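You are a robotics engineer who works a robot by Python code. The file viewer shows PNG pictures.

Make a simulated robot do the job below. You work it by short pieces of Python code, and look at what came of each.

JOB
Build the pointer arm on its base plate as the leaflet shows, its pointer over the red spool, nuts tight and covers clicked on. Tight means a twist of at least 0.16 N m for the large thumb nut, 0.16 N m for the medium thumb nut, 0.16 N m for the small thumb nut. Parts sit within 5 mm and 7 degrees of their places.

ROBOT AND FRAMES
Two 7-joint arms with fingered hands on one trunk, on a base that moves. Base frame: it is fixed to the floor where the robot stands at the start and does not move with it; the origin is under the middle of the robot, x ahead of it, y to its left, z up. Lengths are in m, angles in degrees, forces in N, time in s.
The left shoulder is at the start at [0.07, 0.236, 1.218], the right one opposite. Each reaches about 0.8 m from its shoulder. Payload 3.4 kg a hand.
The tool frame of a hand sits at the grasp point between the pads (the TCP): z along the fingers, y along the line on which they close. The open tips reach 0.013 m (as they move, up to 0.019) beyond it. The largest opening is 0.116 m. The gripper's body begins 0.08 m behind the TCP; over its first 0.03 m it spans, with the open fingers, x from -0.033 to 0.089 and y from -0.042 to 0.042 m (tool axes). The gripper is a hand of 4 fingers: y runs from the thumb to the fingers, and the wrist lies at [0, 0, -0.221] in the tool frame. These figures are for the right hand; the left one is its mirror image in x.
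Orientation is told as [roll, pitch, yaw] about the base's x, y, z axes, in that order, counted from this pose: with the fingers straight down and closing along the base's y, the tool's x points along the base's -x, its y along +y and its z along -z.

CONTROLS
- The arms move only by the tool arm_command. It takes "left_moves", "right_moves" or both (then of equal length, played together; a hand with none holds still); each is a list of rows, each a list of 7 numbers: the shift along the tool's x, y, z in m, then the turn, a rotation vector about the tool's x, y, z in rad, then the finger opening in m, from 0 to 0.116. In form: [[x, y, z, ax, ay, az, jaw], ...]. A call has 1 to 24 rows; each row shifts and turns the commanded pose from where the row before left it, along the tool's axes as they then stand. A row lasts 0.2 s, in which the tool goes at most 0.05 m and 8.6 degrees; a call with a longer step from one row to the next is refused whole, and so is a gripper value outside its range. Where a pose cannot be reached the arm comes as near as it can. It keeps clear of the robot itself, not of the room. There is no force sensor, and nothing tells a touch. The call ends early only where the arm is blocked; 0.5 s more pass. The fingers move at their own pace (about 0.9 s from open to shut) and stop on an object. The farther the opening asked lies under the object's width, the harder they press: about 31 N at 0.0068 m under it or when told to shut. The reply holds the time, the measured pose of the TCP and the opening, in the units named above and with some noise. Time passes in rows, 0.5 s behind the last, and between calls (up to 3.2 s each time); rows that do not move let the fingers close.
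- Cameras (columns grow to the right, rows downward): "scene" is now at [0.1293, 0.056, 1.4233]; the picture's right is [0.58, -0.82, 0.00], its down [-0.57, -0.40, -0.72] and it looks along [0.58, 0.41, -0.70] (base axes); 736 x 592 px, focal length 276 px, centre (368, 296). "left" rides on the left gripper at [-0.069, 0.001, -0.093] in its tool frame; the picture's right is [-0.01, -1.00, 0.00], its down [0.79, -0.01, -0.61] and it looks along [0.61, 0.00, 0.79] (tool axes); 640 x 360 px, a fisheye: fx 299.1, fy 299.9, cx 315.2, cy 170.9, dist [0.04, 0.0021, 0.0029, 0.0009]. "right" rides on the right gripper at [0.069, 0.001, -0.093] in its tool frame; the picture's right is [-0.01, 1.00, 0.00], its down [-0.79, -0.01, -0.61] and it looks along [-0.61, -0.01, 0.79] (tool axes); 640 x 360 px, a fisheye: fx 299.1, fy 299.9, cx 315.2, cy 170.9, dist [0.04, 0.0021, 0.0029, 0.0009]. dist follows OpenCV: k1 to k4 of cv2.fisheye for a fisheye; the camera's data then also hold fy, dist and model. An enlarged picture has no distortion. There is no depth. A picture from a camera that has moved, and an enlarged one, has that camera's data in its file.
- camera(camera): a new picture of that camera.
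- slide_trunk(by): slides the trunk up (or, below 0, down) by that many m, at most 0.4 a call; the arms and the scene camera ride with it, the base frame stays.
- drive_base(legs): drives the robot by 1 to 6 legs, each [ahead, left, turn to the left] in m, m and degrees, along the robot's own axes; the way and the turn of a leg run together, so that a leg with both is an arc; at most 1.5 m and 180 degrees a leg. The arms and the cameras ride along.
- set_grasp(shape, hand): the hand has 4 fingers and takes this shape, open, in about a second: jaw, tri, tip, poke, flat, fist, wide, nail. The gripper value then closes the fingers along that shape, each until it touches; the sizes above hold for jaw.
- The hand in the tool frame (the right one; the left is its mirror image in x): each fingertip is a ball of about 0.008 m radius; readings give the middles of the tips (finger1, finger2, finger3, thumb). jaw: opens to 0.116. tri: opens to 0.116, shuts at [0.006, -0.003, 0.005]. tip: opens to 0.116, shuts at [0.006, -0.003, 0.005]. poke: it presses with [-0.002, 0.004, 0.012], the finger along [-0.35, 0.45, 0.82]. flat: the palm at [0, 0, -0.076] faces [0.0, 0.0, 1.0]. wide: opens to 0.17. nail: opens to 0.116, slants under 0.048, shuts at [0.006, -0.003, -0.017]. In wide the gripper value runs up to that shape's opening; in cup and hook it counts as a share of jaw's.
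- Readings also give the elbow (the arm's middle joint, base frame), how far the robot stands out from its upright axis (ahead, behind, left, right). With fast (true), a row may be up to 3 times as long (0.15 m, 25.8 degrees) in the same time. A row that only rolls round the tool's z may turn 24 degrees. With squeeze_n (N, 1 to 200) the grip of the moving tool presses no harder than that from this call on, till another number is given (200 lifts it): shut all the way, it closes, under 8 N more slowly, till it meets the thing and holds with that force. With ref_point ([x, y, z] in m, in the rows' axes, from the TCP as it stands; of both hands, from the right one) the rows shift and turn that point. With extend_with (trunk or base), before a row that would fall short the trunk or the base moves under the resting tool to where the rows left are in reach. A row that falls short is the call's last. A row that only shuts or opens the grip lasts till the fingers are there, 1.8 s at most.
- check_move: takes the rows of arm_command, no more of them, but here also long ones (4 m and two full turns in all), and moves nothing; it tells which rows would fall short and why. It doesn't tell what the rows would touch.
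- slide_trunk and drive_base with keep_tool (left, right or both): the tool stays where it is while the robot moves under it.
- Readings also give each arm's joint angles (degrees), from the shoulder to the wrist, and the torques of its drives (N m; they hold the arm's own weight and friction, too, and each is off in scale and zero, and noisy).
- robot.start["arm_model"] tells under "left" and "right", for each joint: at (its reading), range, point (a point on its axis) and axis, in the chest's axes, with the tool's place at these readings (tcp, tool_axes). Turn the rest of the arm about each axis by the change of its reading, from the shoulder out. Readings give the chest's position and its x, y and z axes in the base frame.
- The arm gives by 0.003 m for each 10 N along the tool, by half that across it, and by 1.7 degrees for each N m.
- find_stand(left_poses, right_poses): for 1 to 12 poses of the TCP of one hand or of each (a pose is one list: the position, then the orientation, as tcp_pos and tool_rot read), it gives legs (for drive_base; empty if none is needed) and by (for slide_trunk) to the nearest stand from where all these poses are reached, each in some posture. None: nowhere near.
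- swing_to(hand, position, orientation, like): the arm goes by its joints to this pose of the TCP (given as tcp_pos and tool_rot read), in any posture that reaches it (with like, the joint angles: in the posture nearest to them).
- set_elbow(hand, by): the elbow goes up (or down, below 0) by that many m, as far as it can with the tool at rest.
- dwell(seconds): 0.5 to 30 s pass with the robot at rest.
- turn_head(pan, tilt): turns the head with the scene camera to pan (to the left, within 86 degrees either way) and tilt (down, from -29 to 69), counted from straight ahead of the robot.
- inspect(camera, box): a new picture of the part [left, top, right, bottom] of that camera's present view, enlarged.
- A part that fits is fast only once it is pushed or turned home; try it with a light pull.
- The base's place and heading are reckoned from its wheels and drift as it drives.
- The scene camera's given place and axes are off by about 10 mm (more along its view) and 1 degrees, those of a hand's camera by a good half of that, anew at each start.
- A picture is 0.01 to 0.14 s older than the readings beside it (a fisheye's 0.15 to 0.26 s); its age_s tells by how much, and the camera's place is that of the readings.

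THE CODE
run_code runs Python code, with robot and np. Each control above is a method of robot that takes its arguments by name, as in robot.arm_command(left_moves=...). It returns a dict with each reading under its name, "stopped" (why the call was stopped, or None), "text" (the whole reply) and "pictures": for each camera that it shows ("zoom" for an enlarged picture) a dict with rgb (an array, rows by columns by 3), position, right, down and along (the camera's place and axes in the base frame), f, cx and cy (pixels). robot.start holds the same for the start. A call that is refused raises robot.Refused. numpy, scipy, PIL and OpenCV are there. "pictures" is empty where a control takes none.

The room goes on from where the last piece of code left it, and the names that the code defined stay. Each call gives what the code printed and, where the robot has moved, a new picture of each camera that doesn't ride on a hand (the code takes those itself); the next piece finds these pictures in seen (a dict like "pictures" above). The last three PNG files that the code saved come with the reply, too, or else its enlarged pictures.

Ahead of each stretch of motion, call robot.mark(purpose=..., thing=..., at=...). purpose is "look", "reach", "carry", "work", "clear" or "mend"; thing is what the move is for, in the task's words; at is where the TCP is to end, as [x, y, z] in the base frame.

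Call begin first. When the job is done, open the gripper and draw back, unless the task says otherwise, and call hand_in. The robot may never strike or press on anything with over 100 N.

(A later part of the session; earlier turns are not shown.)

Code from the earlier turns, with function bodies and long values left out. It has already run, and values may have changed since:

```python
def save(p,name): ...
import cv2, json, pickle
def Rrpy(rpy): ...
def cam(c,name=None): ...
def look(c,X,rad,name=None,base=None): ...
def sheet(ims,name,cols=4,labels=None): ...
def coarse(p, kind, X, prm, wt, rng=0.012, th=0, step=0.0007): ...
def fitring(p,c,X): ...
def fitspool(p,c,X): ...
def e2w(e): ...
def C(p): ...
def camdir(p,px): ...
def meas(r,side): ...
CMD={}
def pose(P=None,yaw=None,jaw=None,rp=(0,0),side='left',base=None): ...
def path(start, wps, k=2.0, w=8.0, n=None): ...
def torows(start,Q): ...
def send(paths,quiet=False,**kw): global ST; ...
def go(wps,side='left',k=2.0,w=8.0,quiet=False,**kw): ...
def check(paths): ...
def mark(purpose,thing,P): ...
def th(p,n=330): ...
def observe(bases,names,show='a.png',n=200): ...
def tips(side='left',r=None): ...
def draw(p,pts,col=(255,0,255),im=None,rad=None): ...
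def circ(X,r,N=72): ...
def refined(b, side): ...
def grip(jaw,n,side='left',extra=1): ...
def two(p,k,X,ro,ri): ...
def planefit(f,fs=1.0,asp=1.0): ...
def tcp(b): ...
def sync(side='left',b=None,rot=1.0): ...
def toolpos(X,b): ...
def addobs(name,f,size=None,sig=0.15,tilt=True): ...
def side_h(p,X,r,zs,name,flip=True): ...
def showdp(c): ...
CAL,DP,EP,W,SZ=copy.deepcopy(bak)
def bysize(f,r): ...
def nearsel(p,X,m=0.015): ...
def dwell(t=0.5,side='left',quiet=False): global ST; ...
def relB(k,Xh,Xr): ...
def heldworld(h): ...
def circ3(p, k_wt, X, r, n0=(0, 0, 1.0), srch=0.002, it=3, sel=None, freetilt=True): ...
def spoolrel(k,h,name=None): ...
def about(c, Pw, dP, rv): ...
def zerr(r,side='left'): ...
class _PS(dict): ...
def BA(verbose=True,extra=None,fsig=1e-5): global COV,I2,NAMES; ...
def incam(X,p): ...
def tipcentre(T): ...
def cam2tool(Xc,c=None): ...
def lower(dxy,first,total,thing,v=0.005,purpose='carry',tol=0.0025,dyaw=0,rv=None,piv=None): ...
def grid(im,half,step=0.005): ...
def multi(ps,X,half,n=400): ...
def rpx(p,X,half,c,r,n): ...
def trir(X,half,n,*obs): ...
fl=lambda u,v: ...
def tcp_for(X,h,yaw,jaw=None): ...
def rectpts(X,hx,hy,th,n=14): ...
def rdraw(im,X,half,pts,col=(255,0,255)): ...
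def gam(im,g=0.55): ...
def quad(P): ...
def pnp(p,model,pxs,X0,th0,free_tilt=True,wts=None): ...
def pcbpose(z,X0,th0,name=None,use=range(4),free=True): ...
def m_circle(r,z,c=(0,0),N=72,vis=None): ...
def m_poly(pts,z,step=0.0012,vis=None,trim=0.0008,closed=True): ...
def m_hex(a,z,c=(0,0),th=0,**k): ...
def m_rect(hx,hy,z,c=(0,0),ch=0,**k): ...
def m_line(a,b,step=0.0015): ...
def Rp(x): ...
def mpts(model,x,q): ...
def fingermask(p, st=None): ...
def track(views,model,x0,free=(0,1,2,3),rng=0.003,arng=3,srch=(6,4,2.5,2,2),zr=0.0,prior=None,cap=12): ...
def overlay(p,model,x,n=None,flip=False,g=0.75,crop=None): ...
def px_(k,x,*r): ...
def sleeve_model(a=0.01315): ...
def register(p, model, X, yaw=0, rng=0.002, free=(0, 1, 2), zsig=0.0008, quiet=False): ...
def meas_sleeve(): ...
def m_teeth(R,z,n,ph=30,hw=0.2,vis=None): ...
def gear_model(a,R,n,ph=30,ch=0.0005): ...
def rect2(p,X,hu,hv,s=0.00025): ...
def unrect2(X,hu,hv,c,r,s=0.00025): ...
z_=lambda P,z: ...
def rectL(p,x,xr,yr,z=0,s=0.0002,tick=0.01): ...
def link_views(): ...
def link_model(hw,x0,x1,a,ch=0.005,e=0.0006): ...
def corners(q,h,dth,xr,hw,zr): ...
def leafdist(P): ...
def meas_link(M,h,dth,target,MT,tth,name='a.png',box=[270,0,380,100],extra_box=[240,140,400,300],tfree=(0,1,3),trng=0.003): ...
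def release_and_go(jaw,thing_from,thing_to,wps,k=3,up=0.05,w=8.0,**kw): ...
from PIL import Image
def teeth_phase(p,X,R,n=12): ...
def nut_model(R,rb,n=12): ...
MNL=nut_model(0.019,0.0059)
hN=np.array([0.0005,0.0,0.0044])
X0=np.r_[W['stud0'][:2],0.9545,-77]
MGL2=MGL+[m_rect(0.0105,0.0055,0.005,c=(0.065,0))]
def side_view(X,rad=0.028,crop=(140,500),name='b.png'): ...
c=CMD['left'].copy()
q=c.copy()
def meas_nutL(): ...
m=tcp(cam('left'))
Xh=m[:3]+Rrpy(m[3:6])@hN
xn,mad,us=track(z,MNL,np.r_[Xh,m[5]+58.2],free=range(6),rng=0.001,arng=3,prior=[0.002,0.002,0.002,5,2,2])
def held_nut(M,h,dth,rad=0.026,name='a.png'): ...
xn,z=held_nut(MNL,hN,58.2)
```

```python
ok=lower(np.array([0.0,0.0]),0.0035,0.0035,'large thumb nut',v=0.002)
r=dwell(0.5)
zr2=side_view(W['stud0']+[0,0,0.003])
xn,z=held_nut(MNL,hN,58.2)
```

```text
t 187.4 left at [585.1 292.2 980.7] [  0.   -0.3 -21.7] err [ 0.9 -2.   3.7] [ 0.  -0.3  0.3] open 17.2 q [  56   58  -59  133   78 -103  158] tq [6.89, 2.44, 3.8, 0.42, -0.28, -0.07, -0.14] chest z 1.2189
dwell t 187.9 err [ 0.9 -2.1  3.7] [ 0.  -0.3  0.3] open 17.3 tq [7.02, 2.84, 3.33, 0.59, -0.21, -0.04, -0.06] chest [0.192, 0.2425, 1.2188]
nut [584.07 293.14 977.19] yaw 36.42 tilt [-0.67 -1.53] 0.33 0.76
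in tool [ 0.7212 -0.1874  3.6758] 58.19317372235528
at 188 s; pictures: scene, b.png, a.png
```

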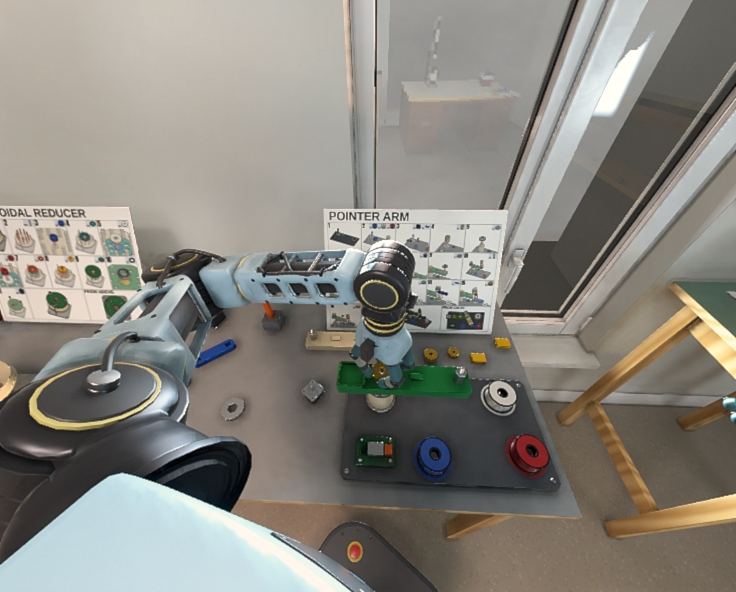

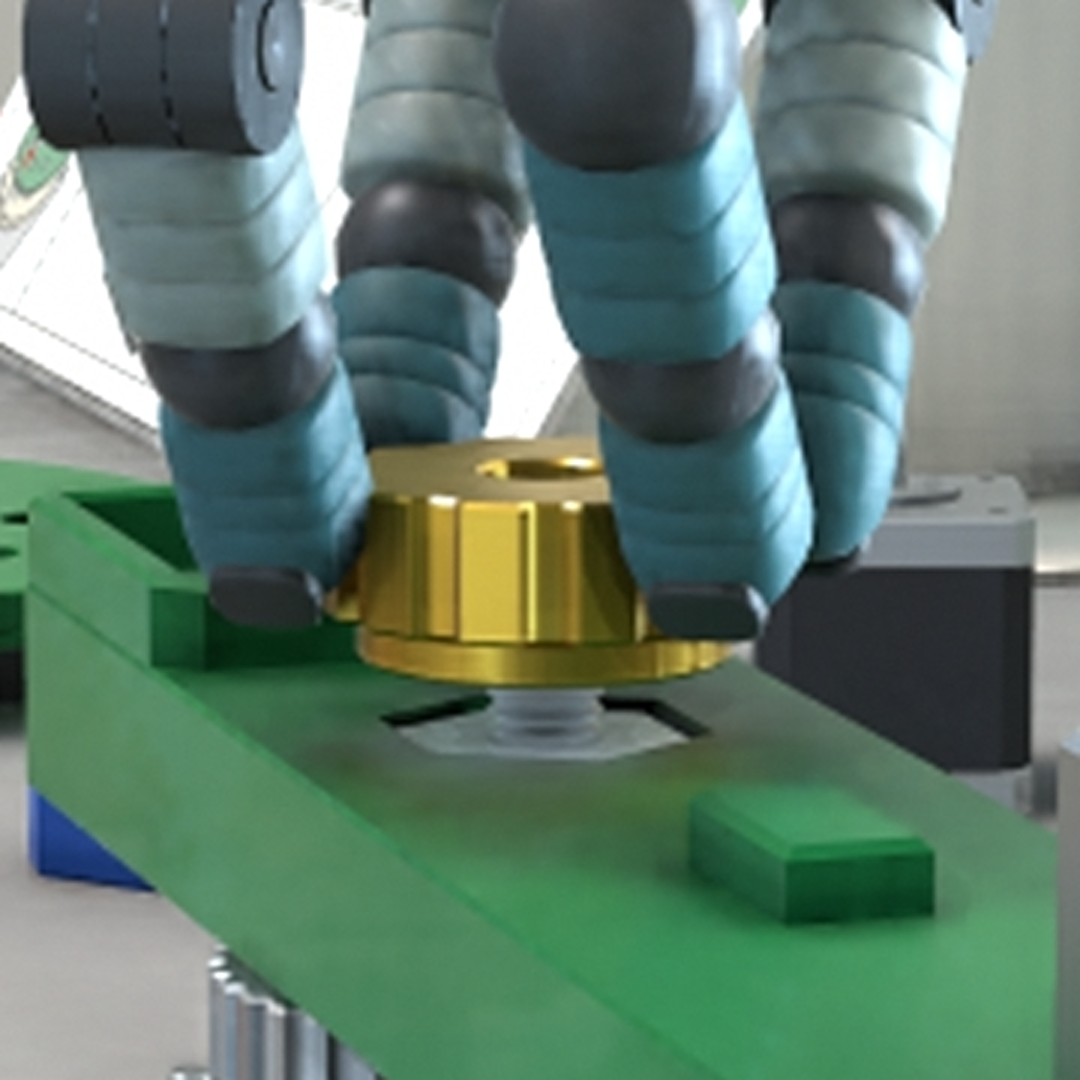

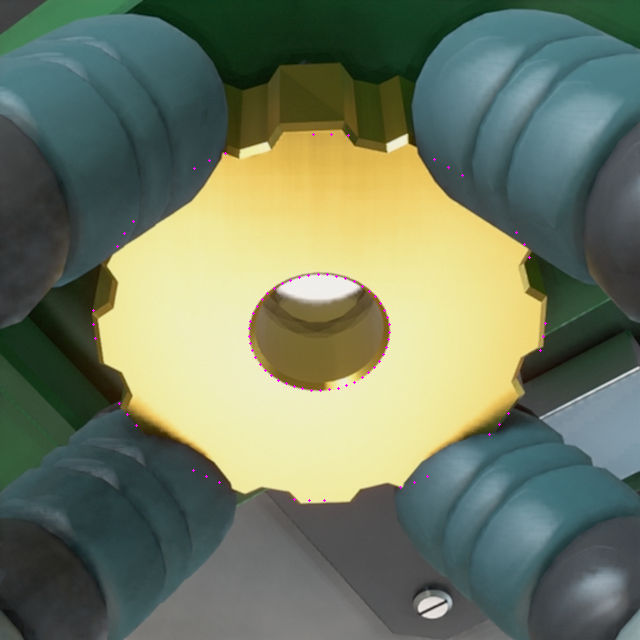

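```python
def twist(deg,dz=0.0,w=20.0,k=1.5,piv=None,thing=None,jaw=None,quiet=False):
    # clockwise seen from above for deg>0; dz down
    c=CMD['left'].copy(); N=int(np.ceil(abs(deg)/w+k-0.15)); out=[]
    for i in range(1,N+1):
        t=np.linspace(i-k,i,41); s=np.clip(t/(N-k),0,1).mean() if i<N else 1.0
        q=c.copy(); q[5]=c[5]-deg*s; q[2]-=dz*s
        if piv is not None: q[:2]+=(Rrpy(c[3:6])@np.array(piv)-Rrpy(q[3:6])@np.array(piv))[:2]
        if jaw is not None: q[6]=jaw
        out.append(q)
    return np.array(out)
P=twist(120,0.0); print(np.round(torows(CMD['left'],P),4))
mark('work','large thumb nut',P[-1])
r=send({'left':P}); r=dwell(0.5)
zr2=side_view(W['stud0']+[0,0,0.003])
xn,z=held_nut(MNL,np.array([0.0007,0,0.004]),58.2)
```

```text
[[0.     0.     0.     0.     0.     0.1087 0.    ]
 [0.     0.     0.     0.     0.     0.294  0.    ]
 [0.     0.     0.     0.     0.     0.3222 0.    ]
 [0.     0.     0.     0.     0.     0.3222 0.    ]
 [0.     0.     0.     0.     0.     0.3222 0.    ]
 [0.     0.     0.     0.     0.     0.3222 0.    ]
 [0.     0.     0.     0.     0.     0.294  0.    ]
 [0.     0.     0.     0.     0.     0.1087 0.    ]]
t 190.2 left at [585.1 291.  979.9] [   0.4    0.2 -141.5] err [ 0.9 -3.2  2.9] [0.4 0.2 0.5] open 18.1 q [  62   60  -65  133   80 -100   39] tq [7.01, 1.96, 3.38, 0.18, -0.23, -0.07, -0.13] chest z 1.2187
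dwell t 190.7 err [ 0.9 -3.2  2.9] [0.3 0.1 0.3] open 18.2 tq [6.84, 2.13, 3.19, 0.5, -0.28, -0.01, -0.1] chest [0.1918, 0.2428, 1.2187]
nut [586.08 292.14 976.86] yaw -83.49 tilt [-0.96  1.53] 0.33 0.73
in tool [ 0.6208 -0.1581  3.1916] 58.22692979394124
at 191 s; pictures: scene, b.png, a.png
```

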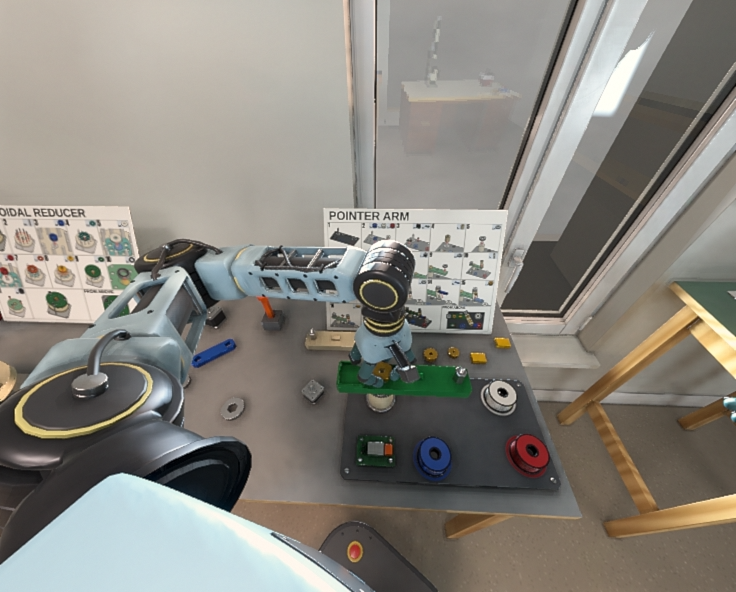

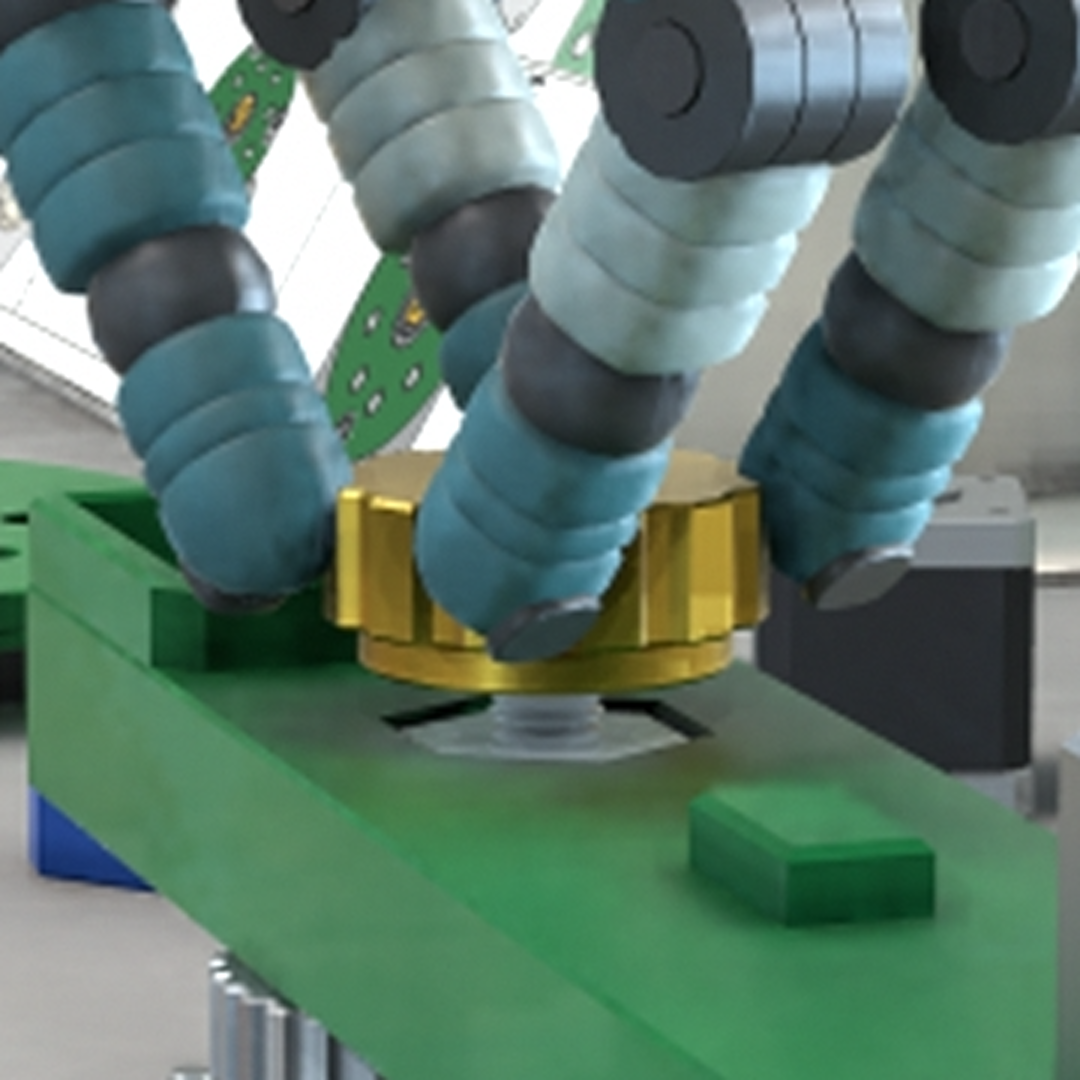

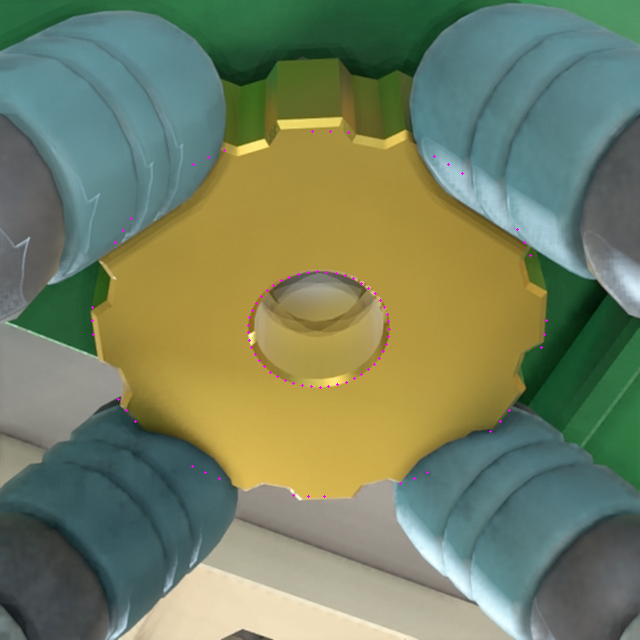

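```python
P=twist(200,-0.0003,w=23,k=1.3)
mark('work','large thumb nut',P[-1])
r=send({'left':P}); r=dwell(0.5)
zr3=side_view(W['stud0']+[0,0,0.003])
xn,z=held_nut(MNL,np.array([0.0007,0,0.0035]),58.2)
```

```text
t 193.3 left at [585.9 292.8 979.6] [   0.2   -0.2 -341.7] err [ 1.6 -1.4  2.3] [ 0.2 -0.2  0.3] open 18.1 q [  68   60  -71  133   82  -97 -161] tq [7.17, 1.62, 3.78, 1.43, 0.2, 0.05, -0.12] chest z 1.2186
dwell t 193.8 err [ 1.6 -1.4  2.3] [ 0.2 -0.2  0.3] open 18.1 tq [7.21, 1.72, 3.83, 1.12, 0.26, 0.08, -0.08] chest [0.1936, 0.2429, 1.2186]
nut [583.64 293.22 974.94] yaw -283.56 tilt [-0.01  0.04] 0.12 0.69
in tool [ 0.4864 -0.0682  3.3512] 58.200084113753746
at 194 s; pictures: scene, b.png, a.png
```

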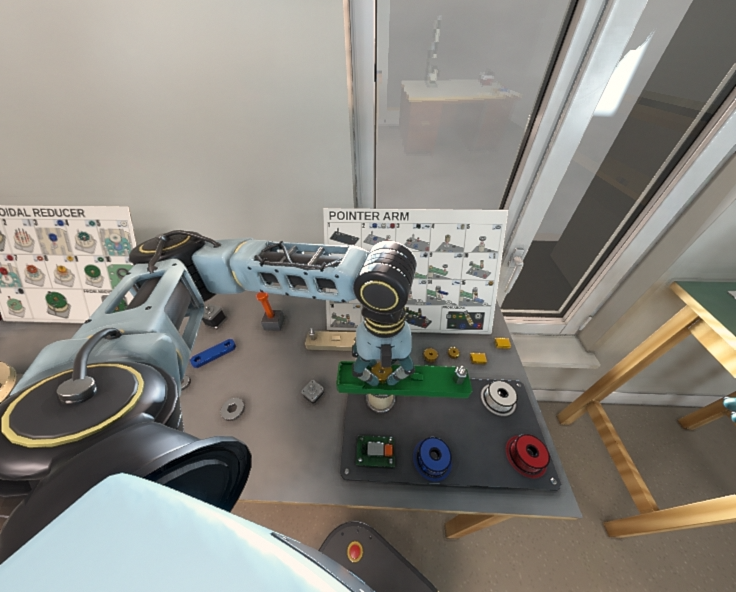

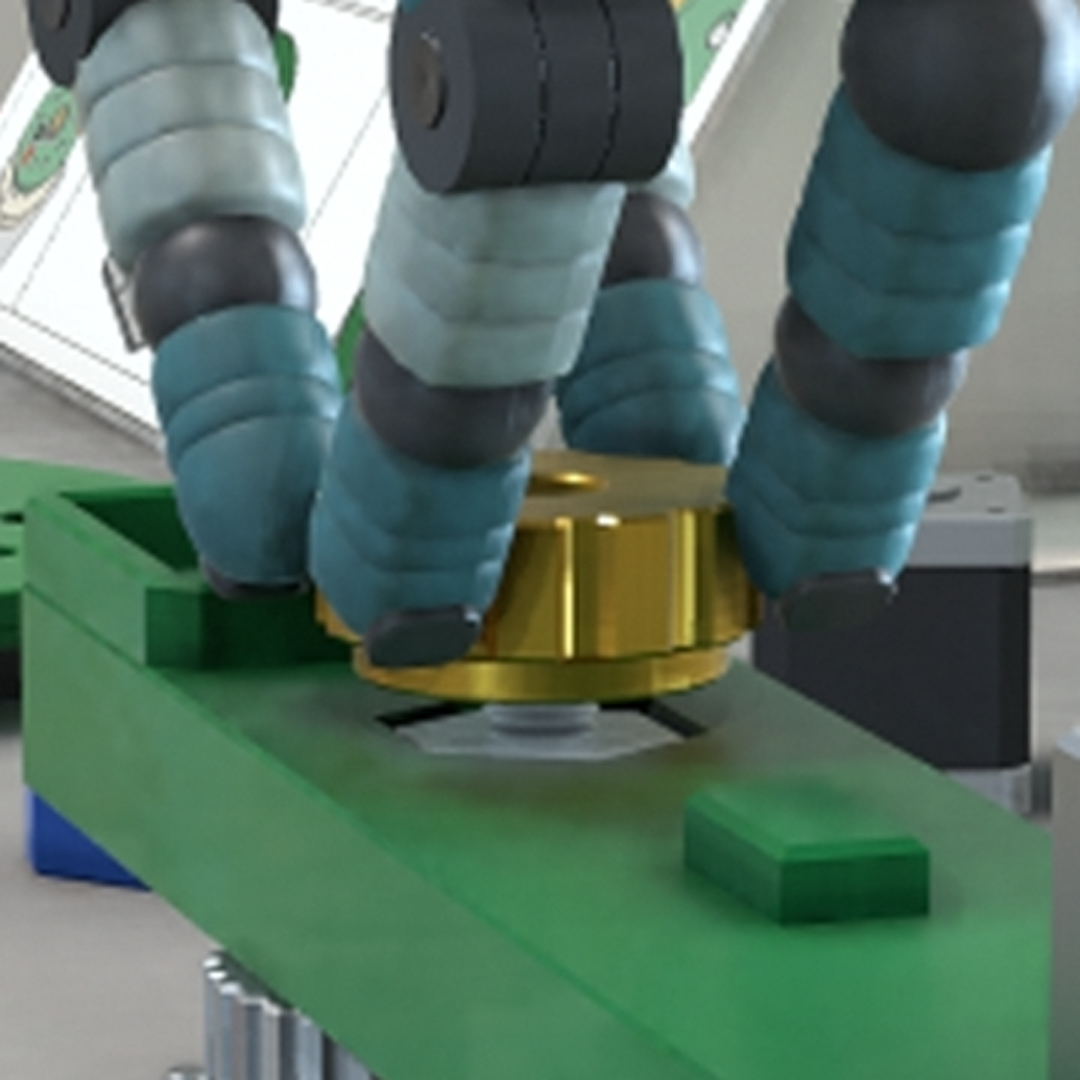

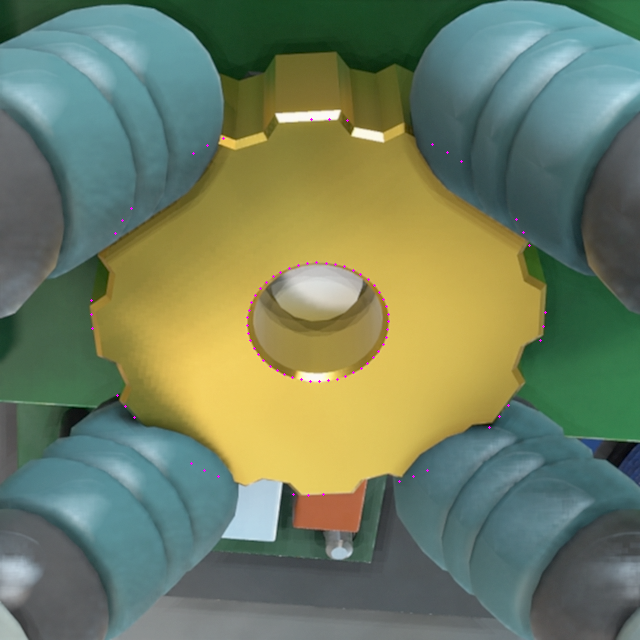

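```python
def rewind(deg,dz_up,jaw,thing,piv=None,close=True,dxy=(0,0),N=8):
    c=CMD['left'].copy(); op=c.copy(); op[6]=jaw; op[2]+=dz_up*0.7
    CMD['left']=op; P=twist(-deg,-dz_up*0.3,w=23.9,k=1.0,piv=piv); CMD['left']=c
    P[:,:2]+=np.linspace(0,1,len(P))[:,None]*np.array(dxy)
    rows=[op]+list(P)
    if close: cl=P[-1].copy(); hold=cl.copy(); cl[6]=0; rows+=[hold,cl]
    mark('reach',thing,P[-1]); return send({'left':np.array(rows)},squeeze_n=N)
r=rewind(328,0.0025,0.030,'large thumb nut')
r=dwell(0.5)
xn,z=held_nut(MNL,np.array([0.0005,0,0.005]),58.2-328)
zr3=side_view(W['stud0']+[0,0,0.003])
```

```text
t 198.9 left at [585.4 293.7 980.2] [  0.    0.1 -13.8] err [ 1.1 -0.5  0.4] [0.  0.1 0.2] open 20.0 q [  57   58  -60  133   79 -102  166] tq [8.28, 3.45, 4.94, 1.42, -0.1, -0.09, -0.06] chest z 1.219
dwell t 199.4 err [ 1.2 -0.3  0.4] [0.  0.1 0.2] open 20.0 tq [8.58, 3.32, 4.94, 0.93, -0.12, -0.21, -0.05] chest [0.1936, 0.2426, 1.219]
nut [583.76 293.09 975.38] yaw -283.62 tilt [-0.18  0.22] 0.19 0.8
in tool [ 0.7869 -0.6965  4.4268] -269.79300430044094
at 199 s; pictures: scene, a.png, b.png
```

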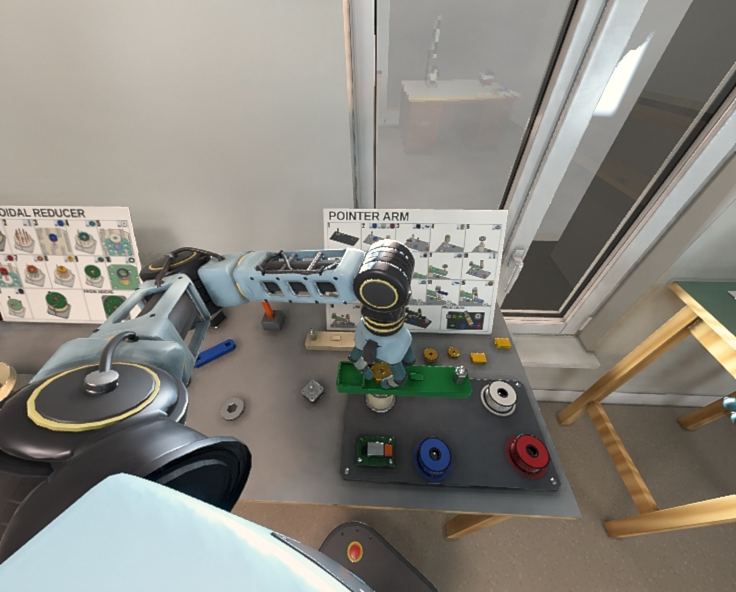

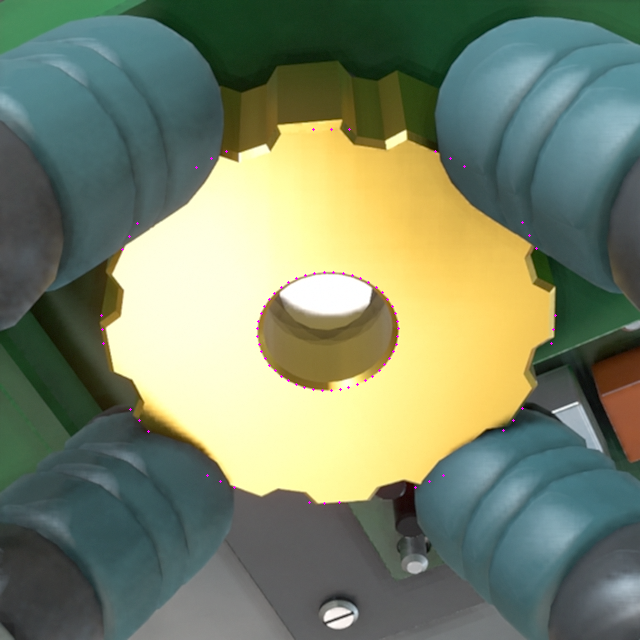

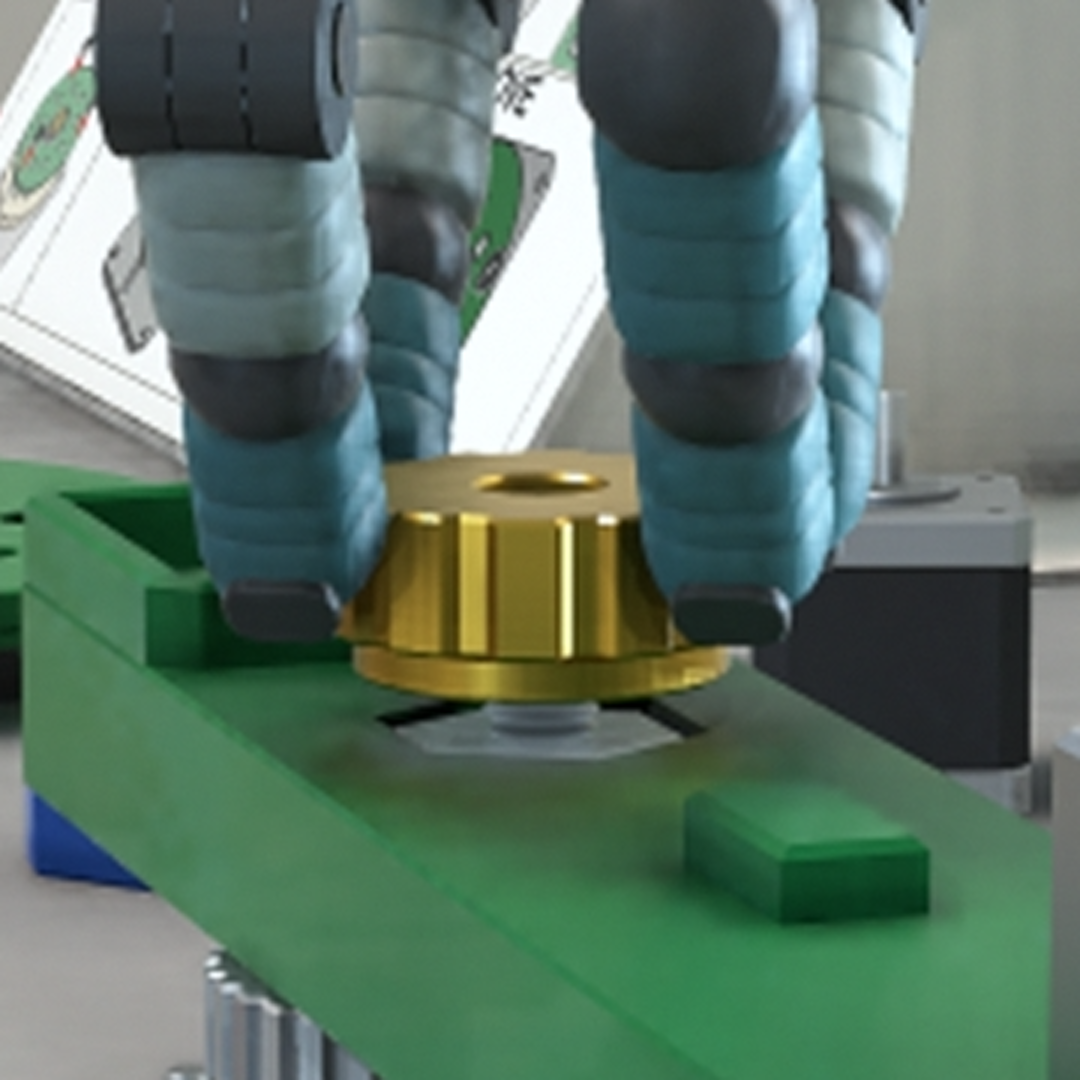

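```python
P=twist(330,0.0013,w=23.5,k=1.3)
mark('work','large thumb nut',P[-1])
r=send({'left':P}); r=dwell(0.5)
zr3=side_view(W['stud0']+[0,0,0.003])
xn,z=held_nut(MNL,np.array([0.0007,0,0.0044]),60.2)
```

```text
t 203.2 left at [584.8 292.3 979.2] [   0.     0.1 -343.7] err [ 0.5 -1.9  0.7] [0.  0.1 0.3] open 19.1 q [  68   60  -71  133   82  -97 -163] tq [9.25, 2.98, 5.81, 0.25, -0.61, -0.14, -0.16] chest z 1.2166
dwell t 203.7 err [ 0.5 -1.9  0.7] [0.  0.1 0.3] open 19.1 tq [9.49, 2.74, 5.65, 0.35, -0.55, -0.16, -0.07] chest [0.1911, 0.2414, 1.2166]
nut [584.94 292.07 975.4 ] yaw -283.36 tilt [0.07 0.05] 0.13 0.69
in tool [ 0.9277 -0.2822  4.4485] 60.200320806979676
at 204 s; pictures: scene, b.png, a.png
```

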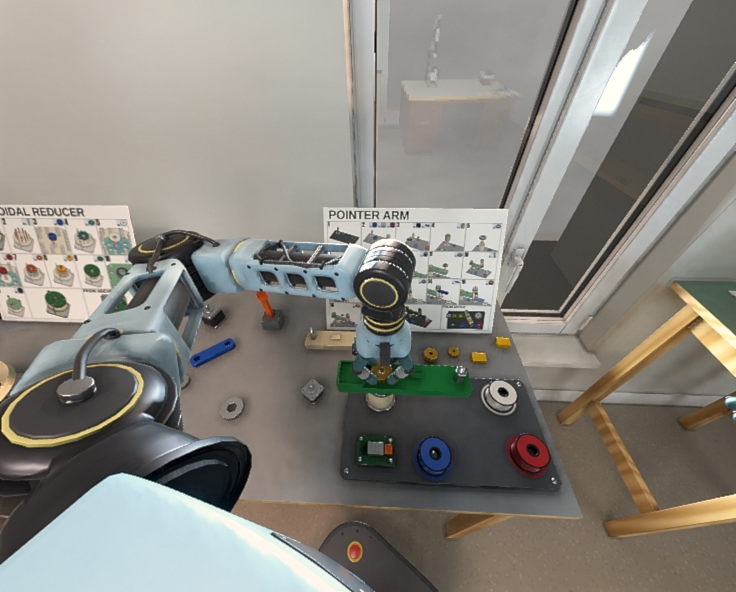

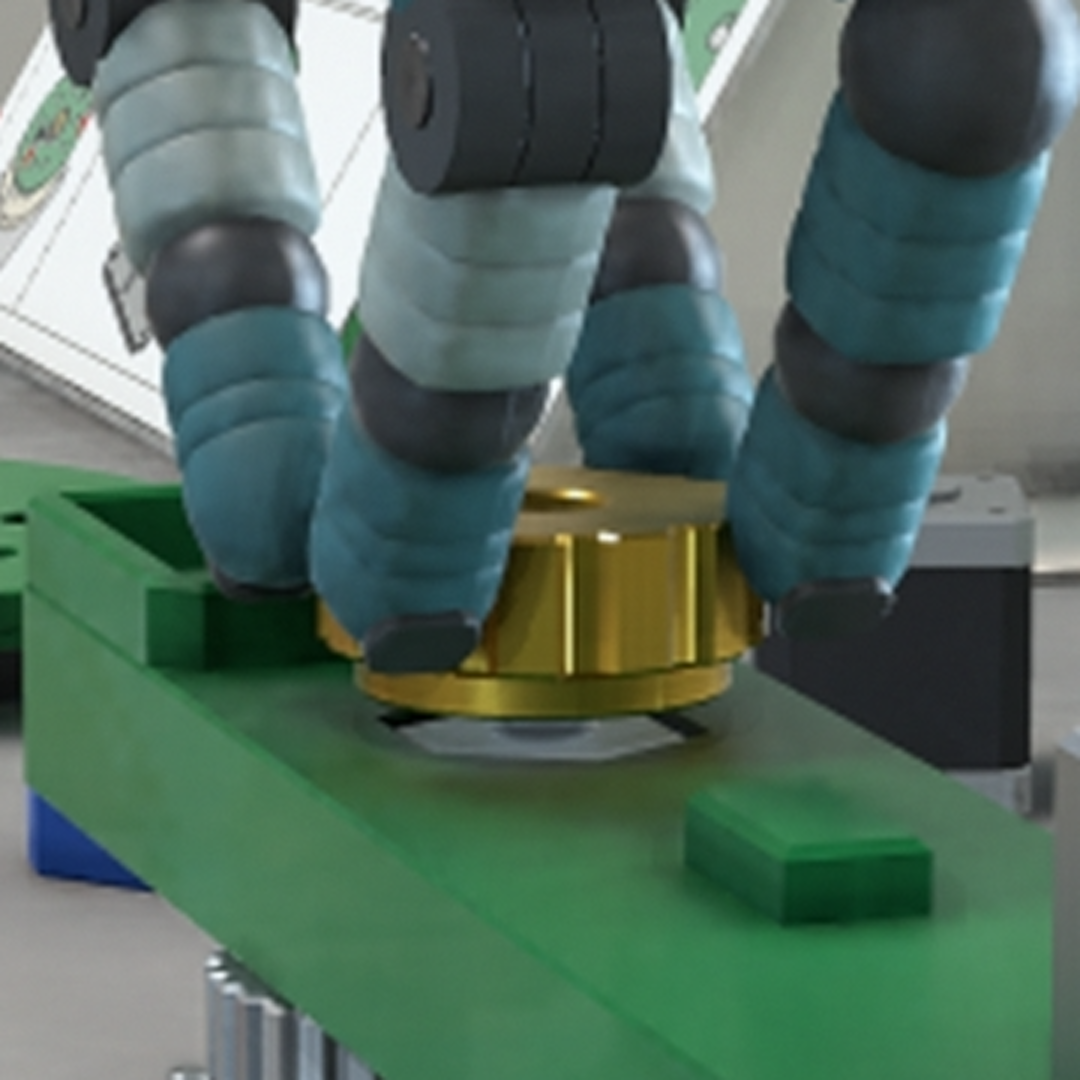

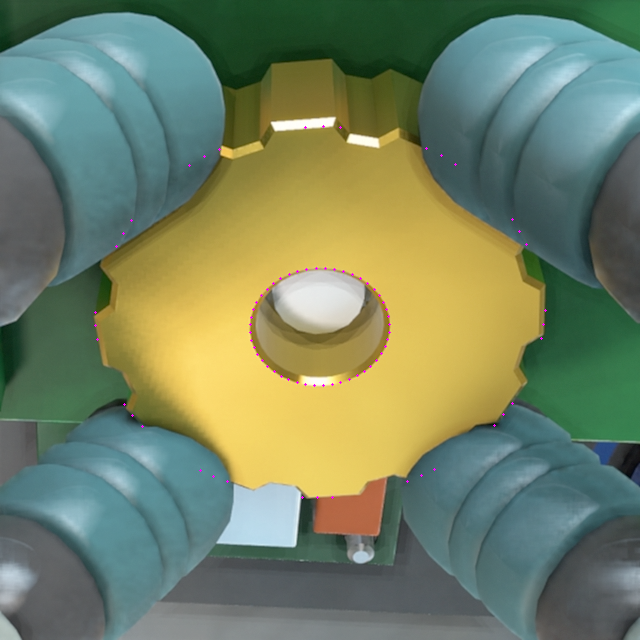

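```python
r=rewind(330,0.0009,0.029,'large thumb nut')
P=twist(330,0.0013,w=23.5,k=1.3)
mark('work','large thumb nut',P[-1])
r=send({'left':P}); r=dwell(0.5)
zr3=side_view(W['stud0']+[0,0,0.003])
xn,z=held_nut(MNL,np.array([0.0007,0,0.005]),60.2)
```

```text
t 209.3 left at [584.3 293.  979.9] [ -0.2  -0.1 -13.7] err [ 0.  -1.2  0.5] [-0.2 -0.1  0.3] open 19.1 q [  58   58  -60  133   79 -102  166] tq [8.27, 3.02, 5.2, 1.14, -0.09, -0.04, -0.08] chest z 1.217
t 213.1 left at [585.5 291.2 979.4] [  -0.1    0.1 -343.7] err [ 1.3 -3.   1.3] [-0.1  0.1  0.3] open 19.0 q [  68   60  -72  133   82  -96 -163] tq [8.27, 2.74, 4.78, 0.67, -0.55, -0.04, -0.16] chest z 1.2205
dwell t 213.6 err [ 1.4 -3.1  1.4] [0.1 0.1 0.3] open 18.4 tq [8.37, 2.78, 4.97, 0.39, -0.43, -0.09, -0.08] chest [0.1922, 0.2423, 1.2205]
nut [585.01 292.02 974.21] yaw -283.39 tilt [ 0.02 -0.07] 0.16 0.74
in tool [ 0.5092 -0.0465  5.4382] 60.19907100804073
at 214 s; pictures: scene, b.png, a.png
```

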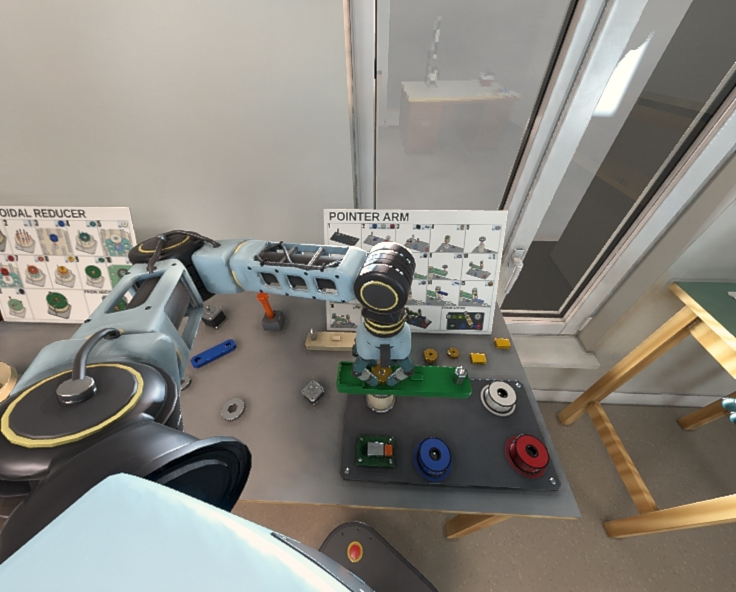

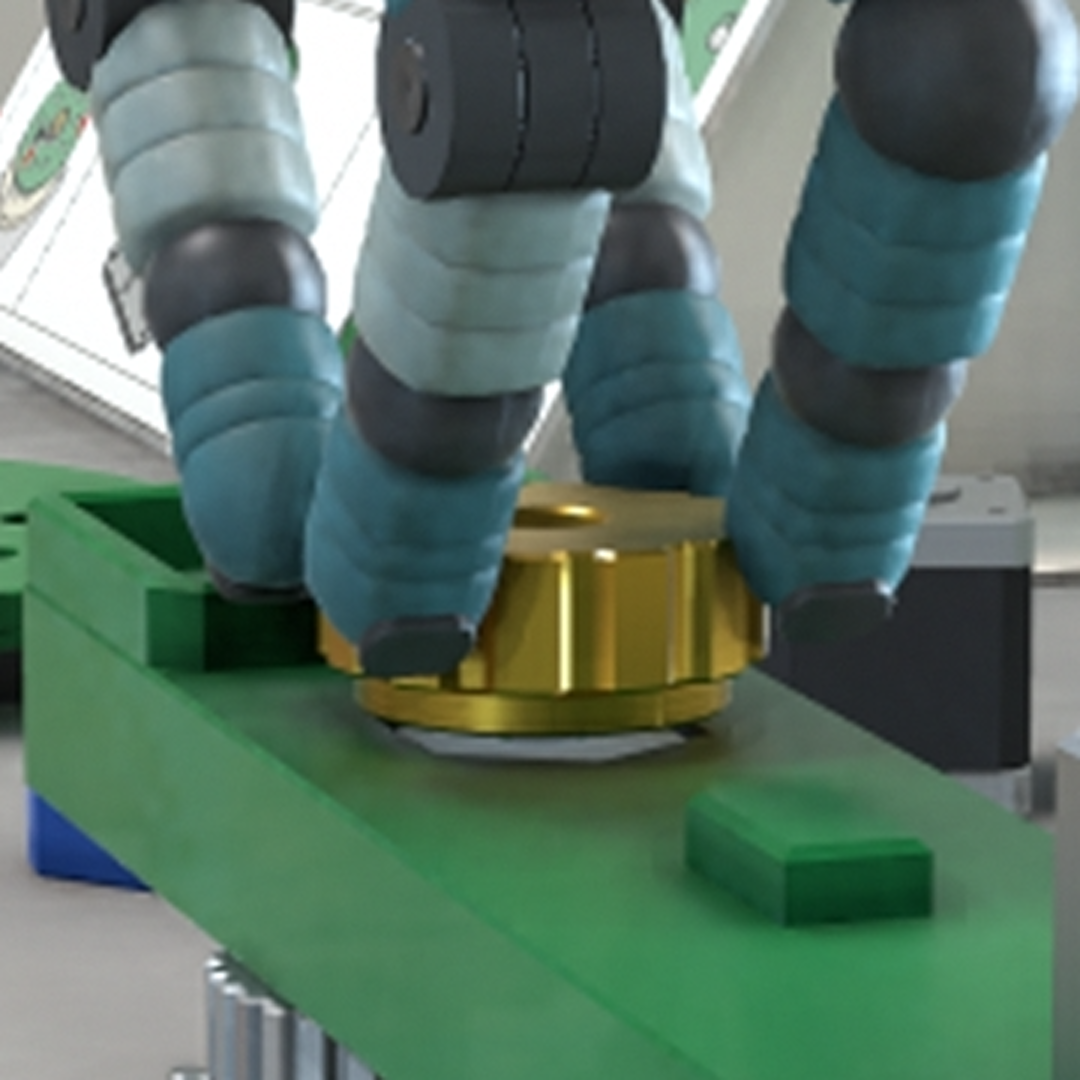

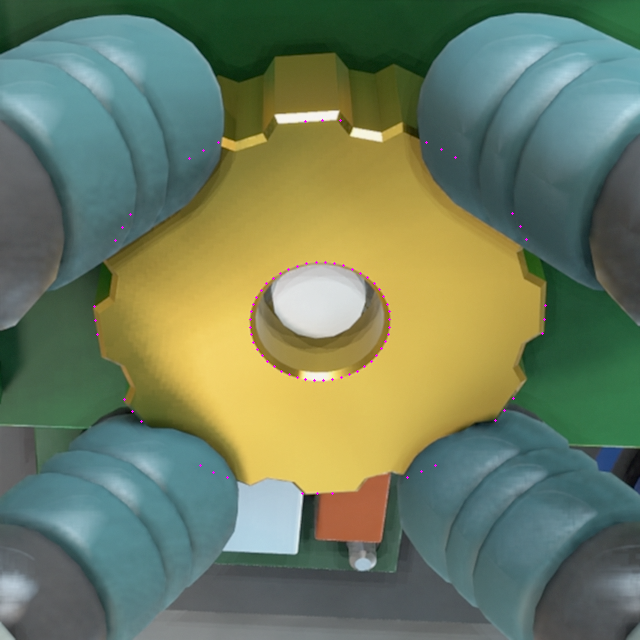

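```python
r=rewind(330,0.0002,0.028,'large thumb nut')
P=twist(330,0.0013,w=23.5,k=1.3)
mark('work','large thumb nut',P[-1])
r=send({'left':P}); r=dwell(0.5)
zr3=side_view(W['stud0']+[0,0,0.003])
xn,z=held_nut(MNL,np.array([0.0007,0,0.0055]),60.2)
```

```text
t 219.1 left at [585.2 293.2 978.6] [  0.1   0.1 -14.1] err [ 0.9 -1.   0.3] [ 0.1  0.1 -0.1] open 16.3 q [  58   58  -61  133   79 -102  166] tq [8.37, 2.56, 4.49, 1.26, -0.02, -0.25, -0.06] chest z 1.2181
t 222.9 left at [584.6 291.2 979.1] [  -0.1    0.2 -344. ] err [ 0.4 -3.   2.1] [-0.1  0.2 -0. ] open 16.3 q [  69   61  -72  133   83  -96 -163] tq [7.43, 2.26, 3.86, 0.44, -0.29, -0.09, -0.12] chest z 1.2173
dwell t 223.4 err [ 0.4 -3.   2.1] [-0.1  0.2 -0. ] open 16.3 tq [7.68, 2.2, 4.17, 0.47, -0.29, -0.13, -0.08] chest [0.191, 0.2431, 1.2173]
nut [583.86 292.38 970.14] yaw -283.95 tilt [ 0.21 -0.16] 0.18 0.77
in tool [ 0.4901 -0.0374  6.7291] 60.19982164955235
at 223 s; pictures: scene, b.png, a.png
```

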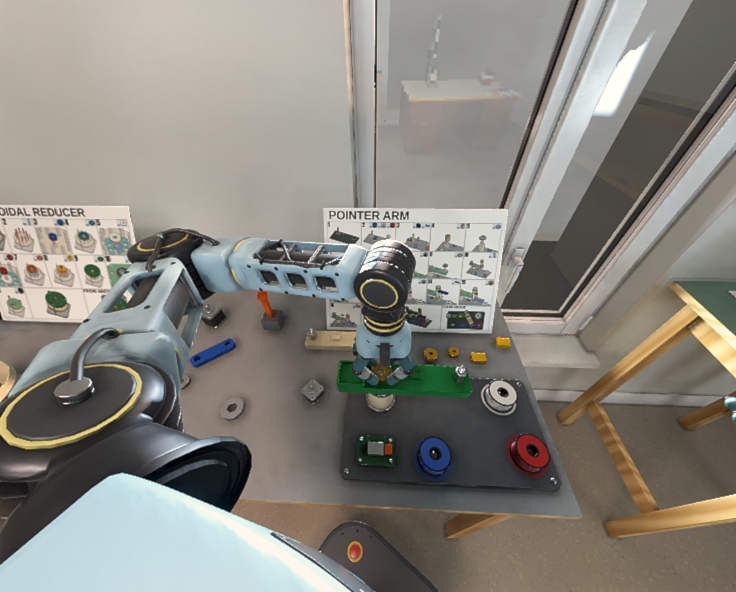

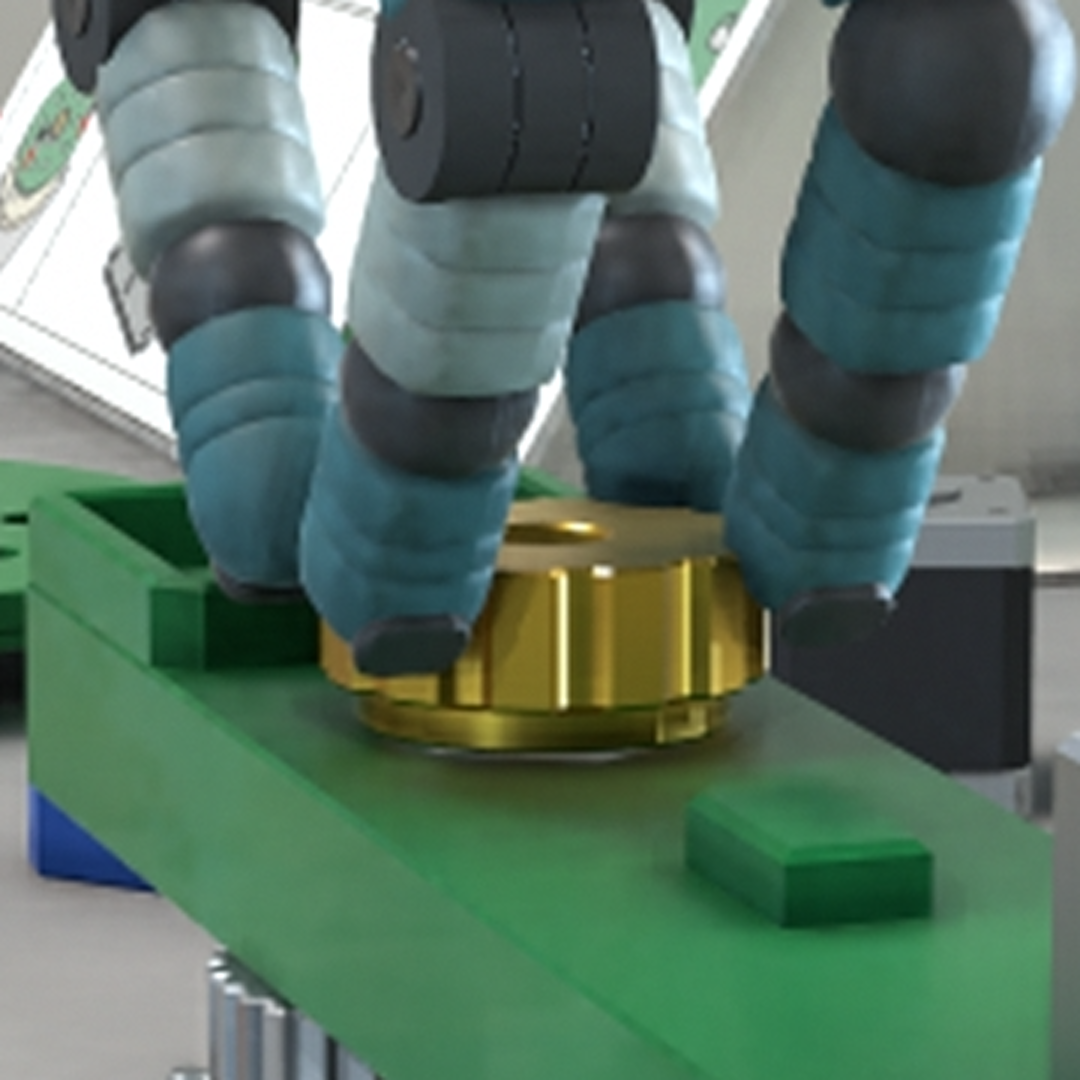

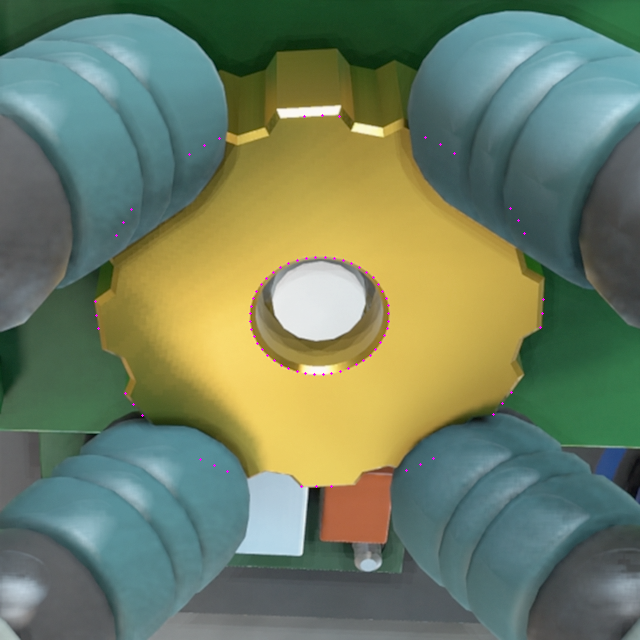

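```python
def rewind(deg,dz_up,jaw,thing,piv=None,close=True,dxy=(0,0),N=8,dz_end=0.0):
    c=CMD['left'].copy(); op=c.copy(); op[6]=jaw; op[2]+=dz_up*0.7
    CMD['left']=op; P=twist(-deg,-dz_up*0.3,w=23.9,k=1.0,piv=piv); CMD['left']=c
    P[:,:2]+=np.linspace(0,1,len(P))[:,None]*np.array(dxy); P[-1,2]-=dz_end
    rows=[op]+list(P)
    if close: cl=P[-1].copy(); hold=cl.copy(); cl[6]=0; rows+=[hold,cl]
    mark('reach',thing,P[-1]); return send({'left':np.array(rows)},squeeze_n=N)
r=rewind(330,0.0008,0.028,'large thumb nut',dz_end=0.0015,N=10)
xn,z=held_nut(MNL,np.array([0.0007,0,0.0055]),60.2)
P=twist(170,0.0008,w=23.5,k=1.3)
mark('work','large thumb nut',P[-1])
r=send({'left':P})
zr3=side_view(W['stud0']+[0,0,0.003])
xn,z=held_nut(MNL,np.array([0.0007,0,0.0055]),60.2)
```

```text
t 229.1 left at [584.6 293.3 977.7] [  0.1   0.  -13.9] err [ 0.3 -0.9  1.4] [0.1 0.  0.1] open 20.3 q [  57   58  -60  133   78 -102  166] tq [8.8, 2.62, 5.41, 0.73, -0.28, 0.02, -0.11] chest z 1.2192
nut [584.16 292.65 971.84] yaw 46.42 tilt [-0.08 -0.15] 0.11 0.86
in tool [ 0.1323 -1.3569  5.2231] 60.19964814220779
t 231.5 left at [589.2 293.  978. ] [   0.1   -0.1 -182.6] err [ 4.9 -1.3  2.5] [ 0.1 -0.1  1.4] open 16.5 q [ 65  60 -67 132  81 -98  -3] tq [5.61, 1.13, 1.53, 3.67, 1.9, -0.8, -0.93] chest z 1.2173
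nut [590.47 293.25 968.93] yaw -122.33 tilt [ 0.06 -0.13] 0.18 0.19
in tool [1.0602 0.0427 7.2924] 60.206142586699514
at 232 s; pictures: scene, b.png, a.png
```

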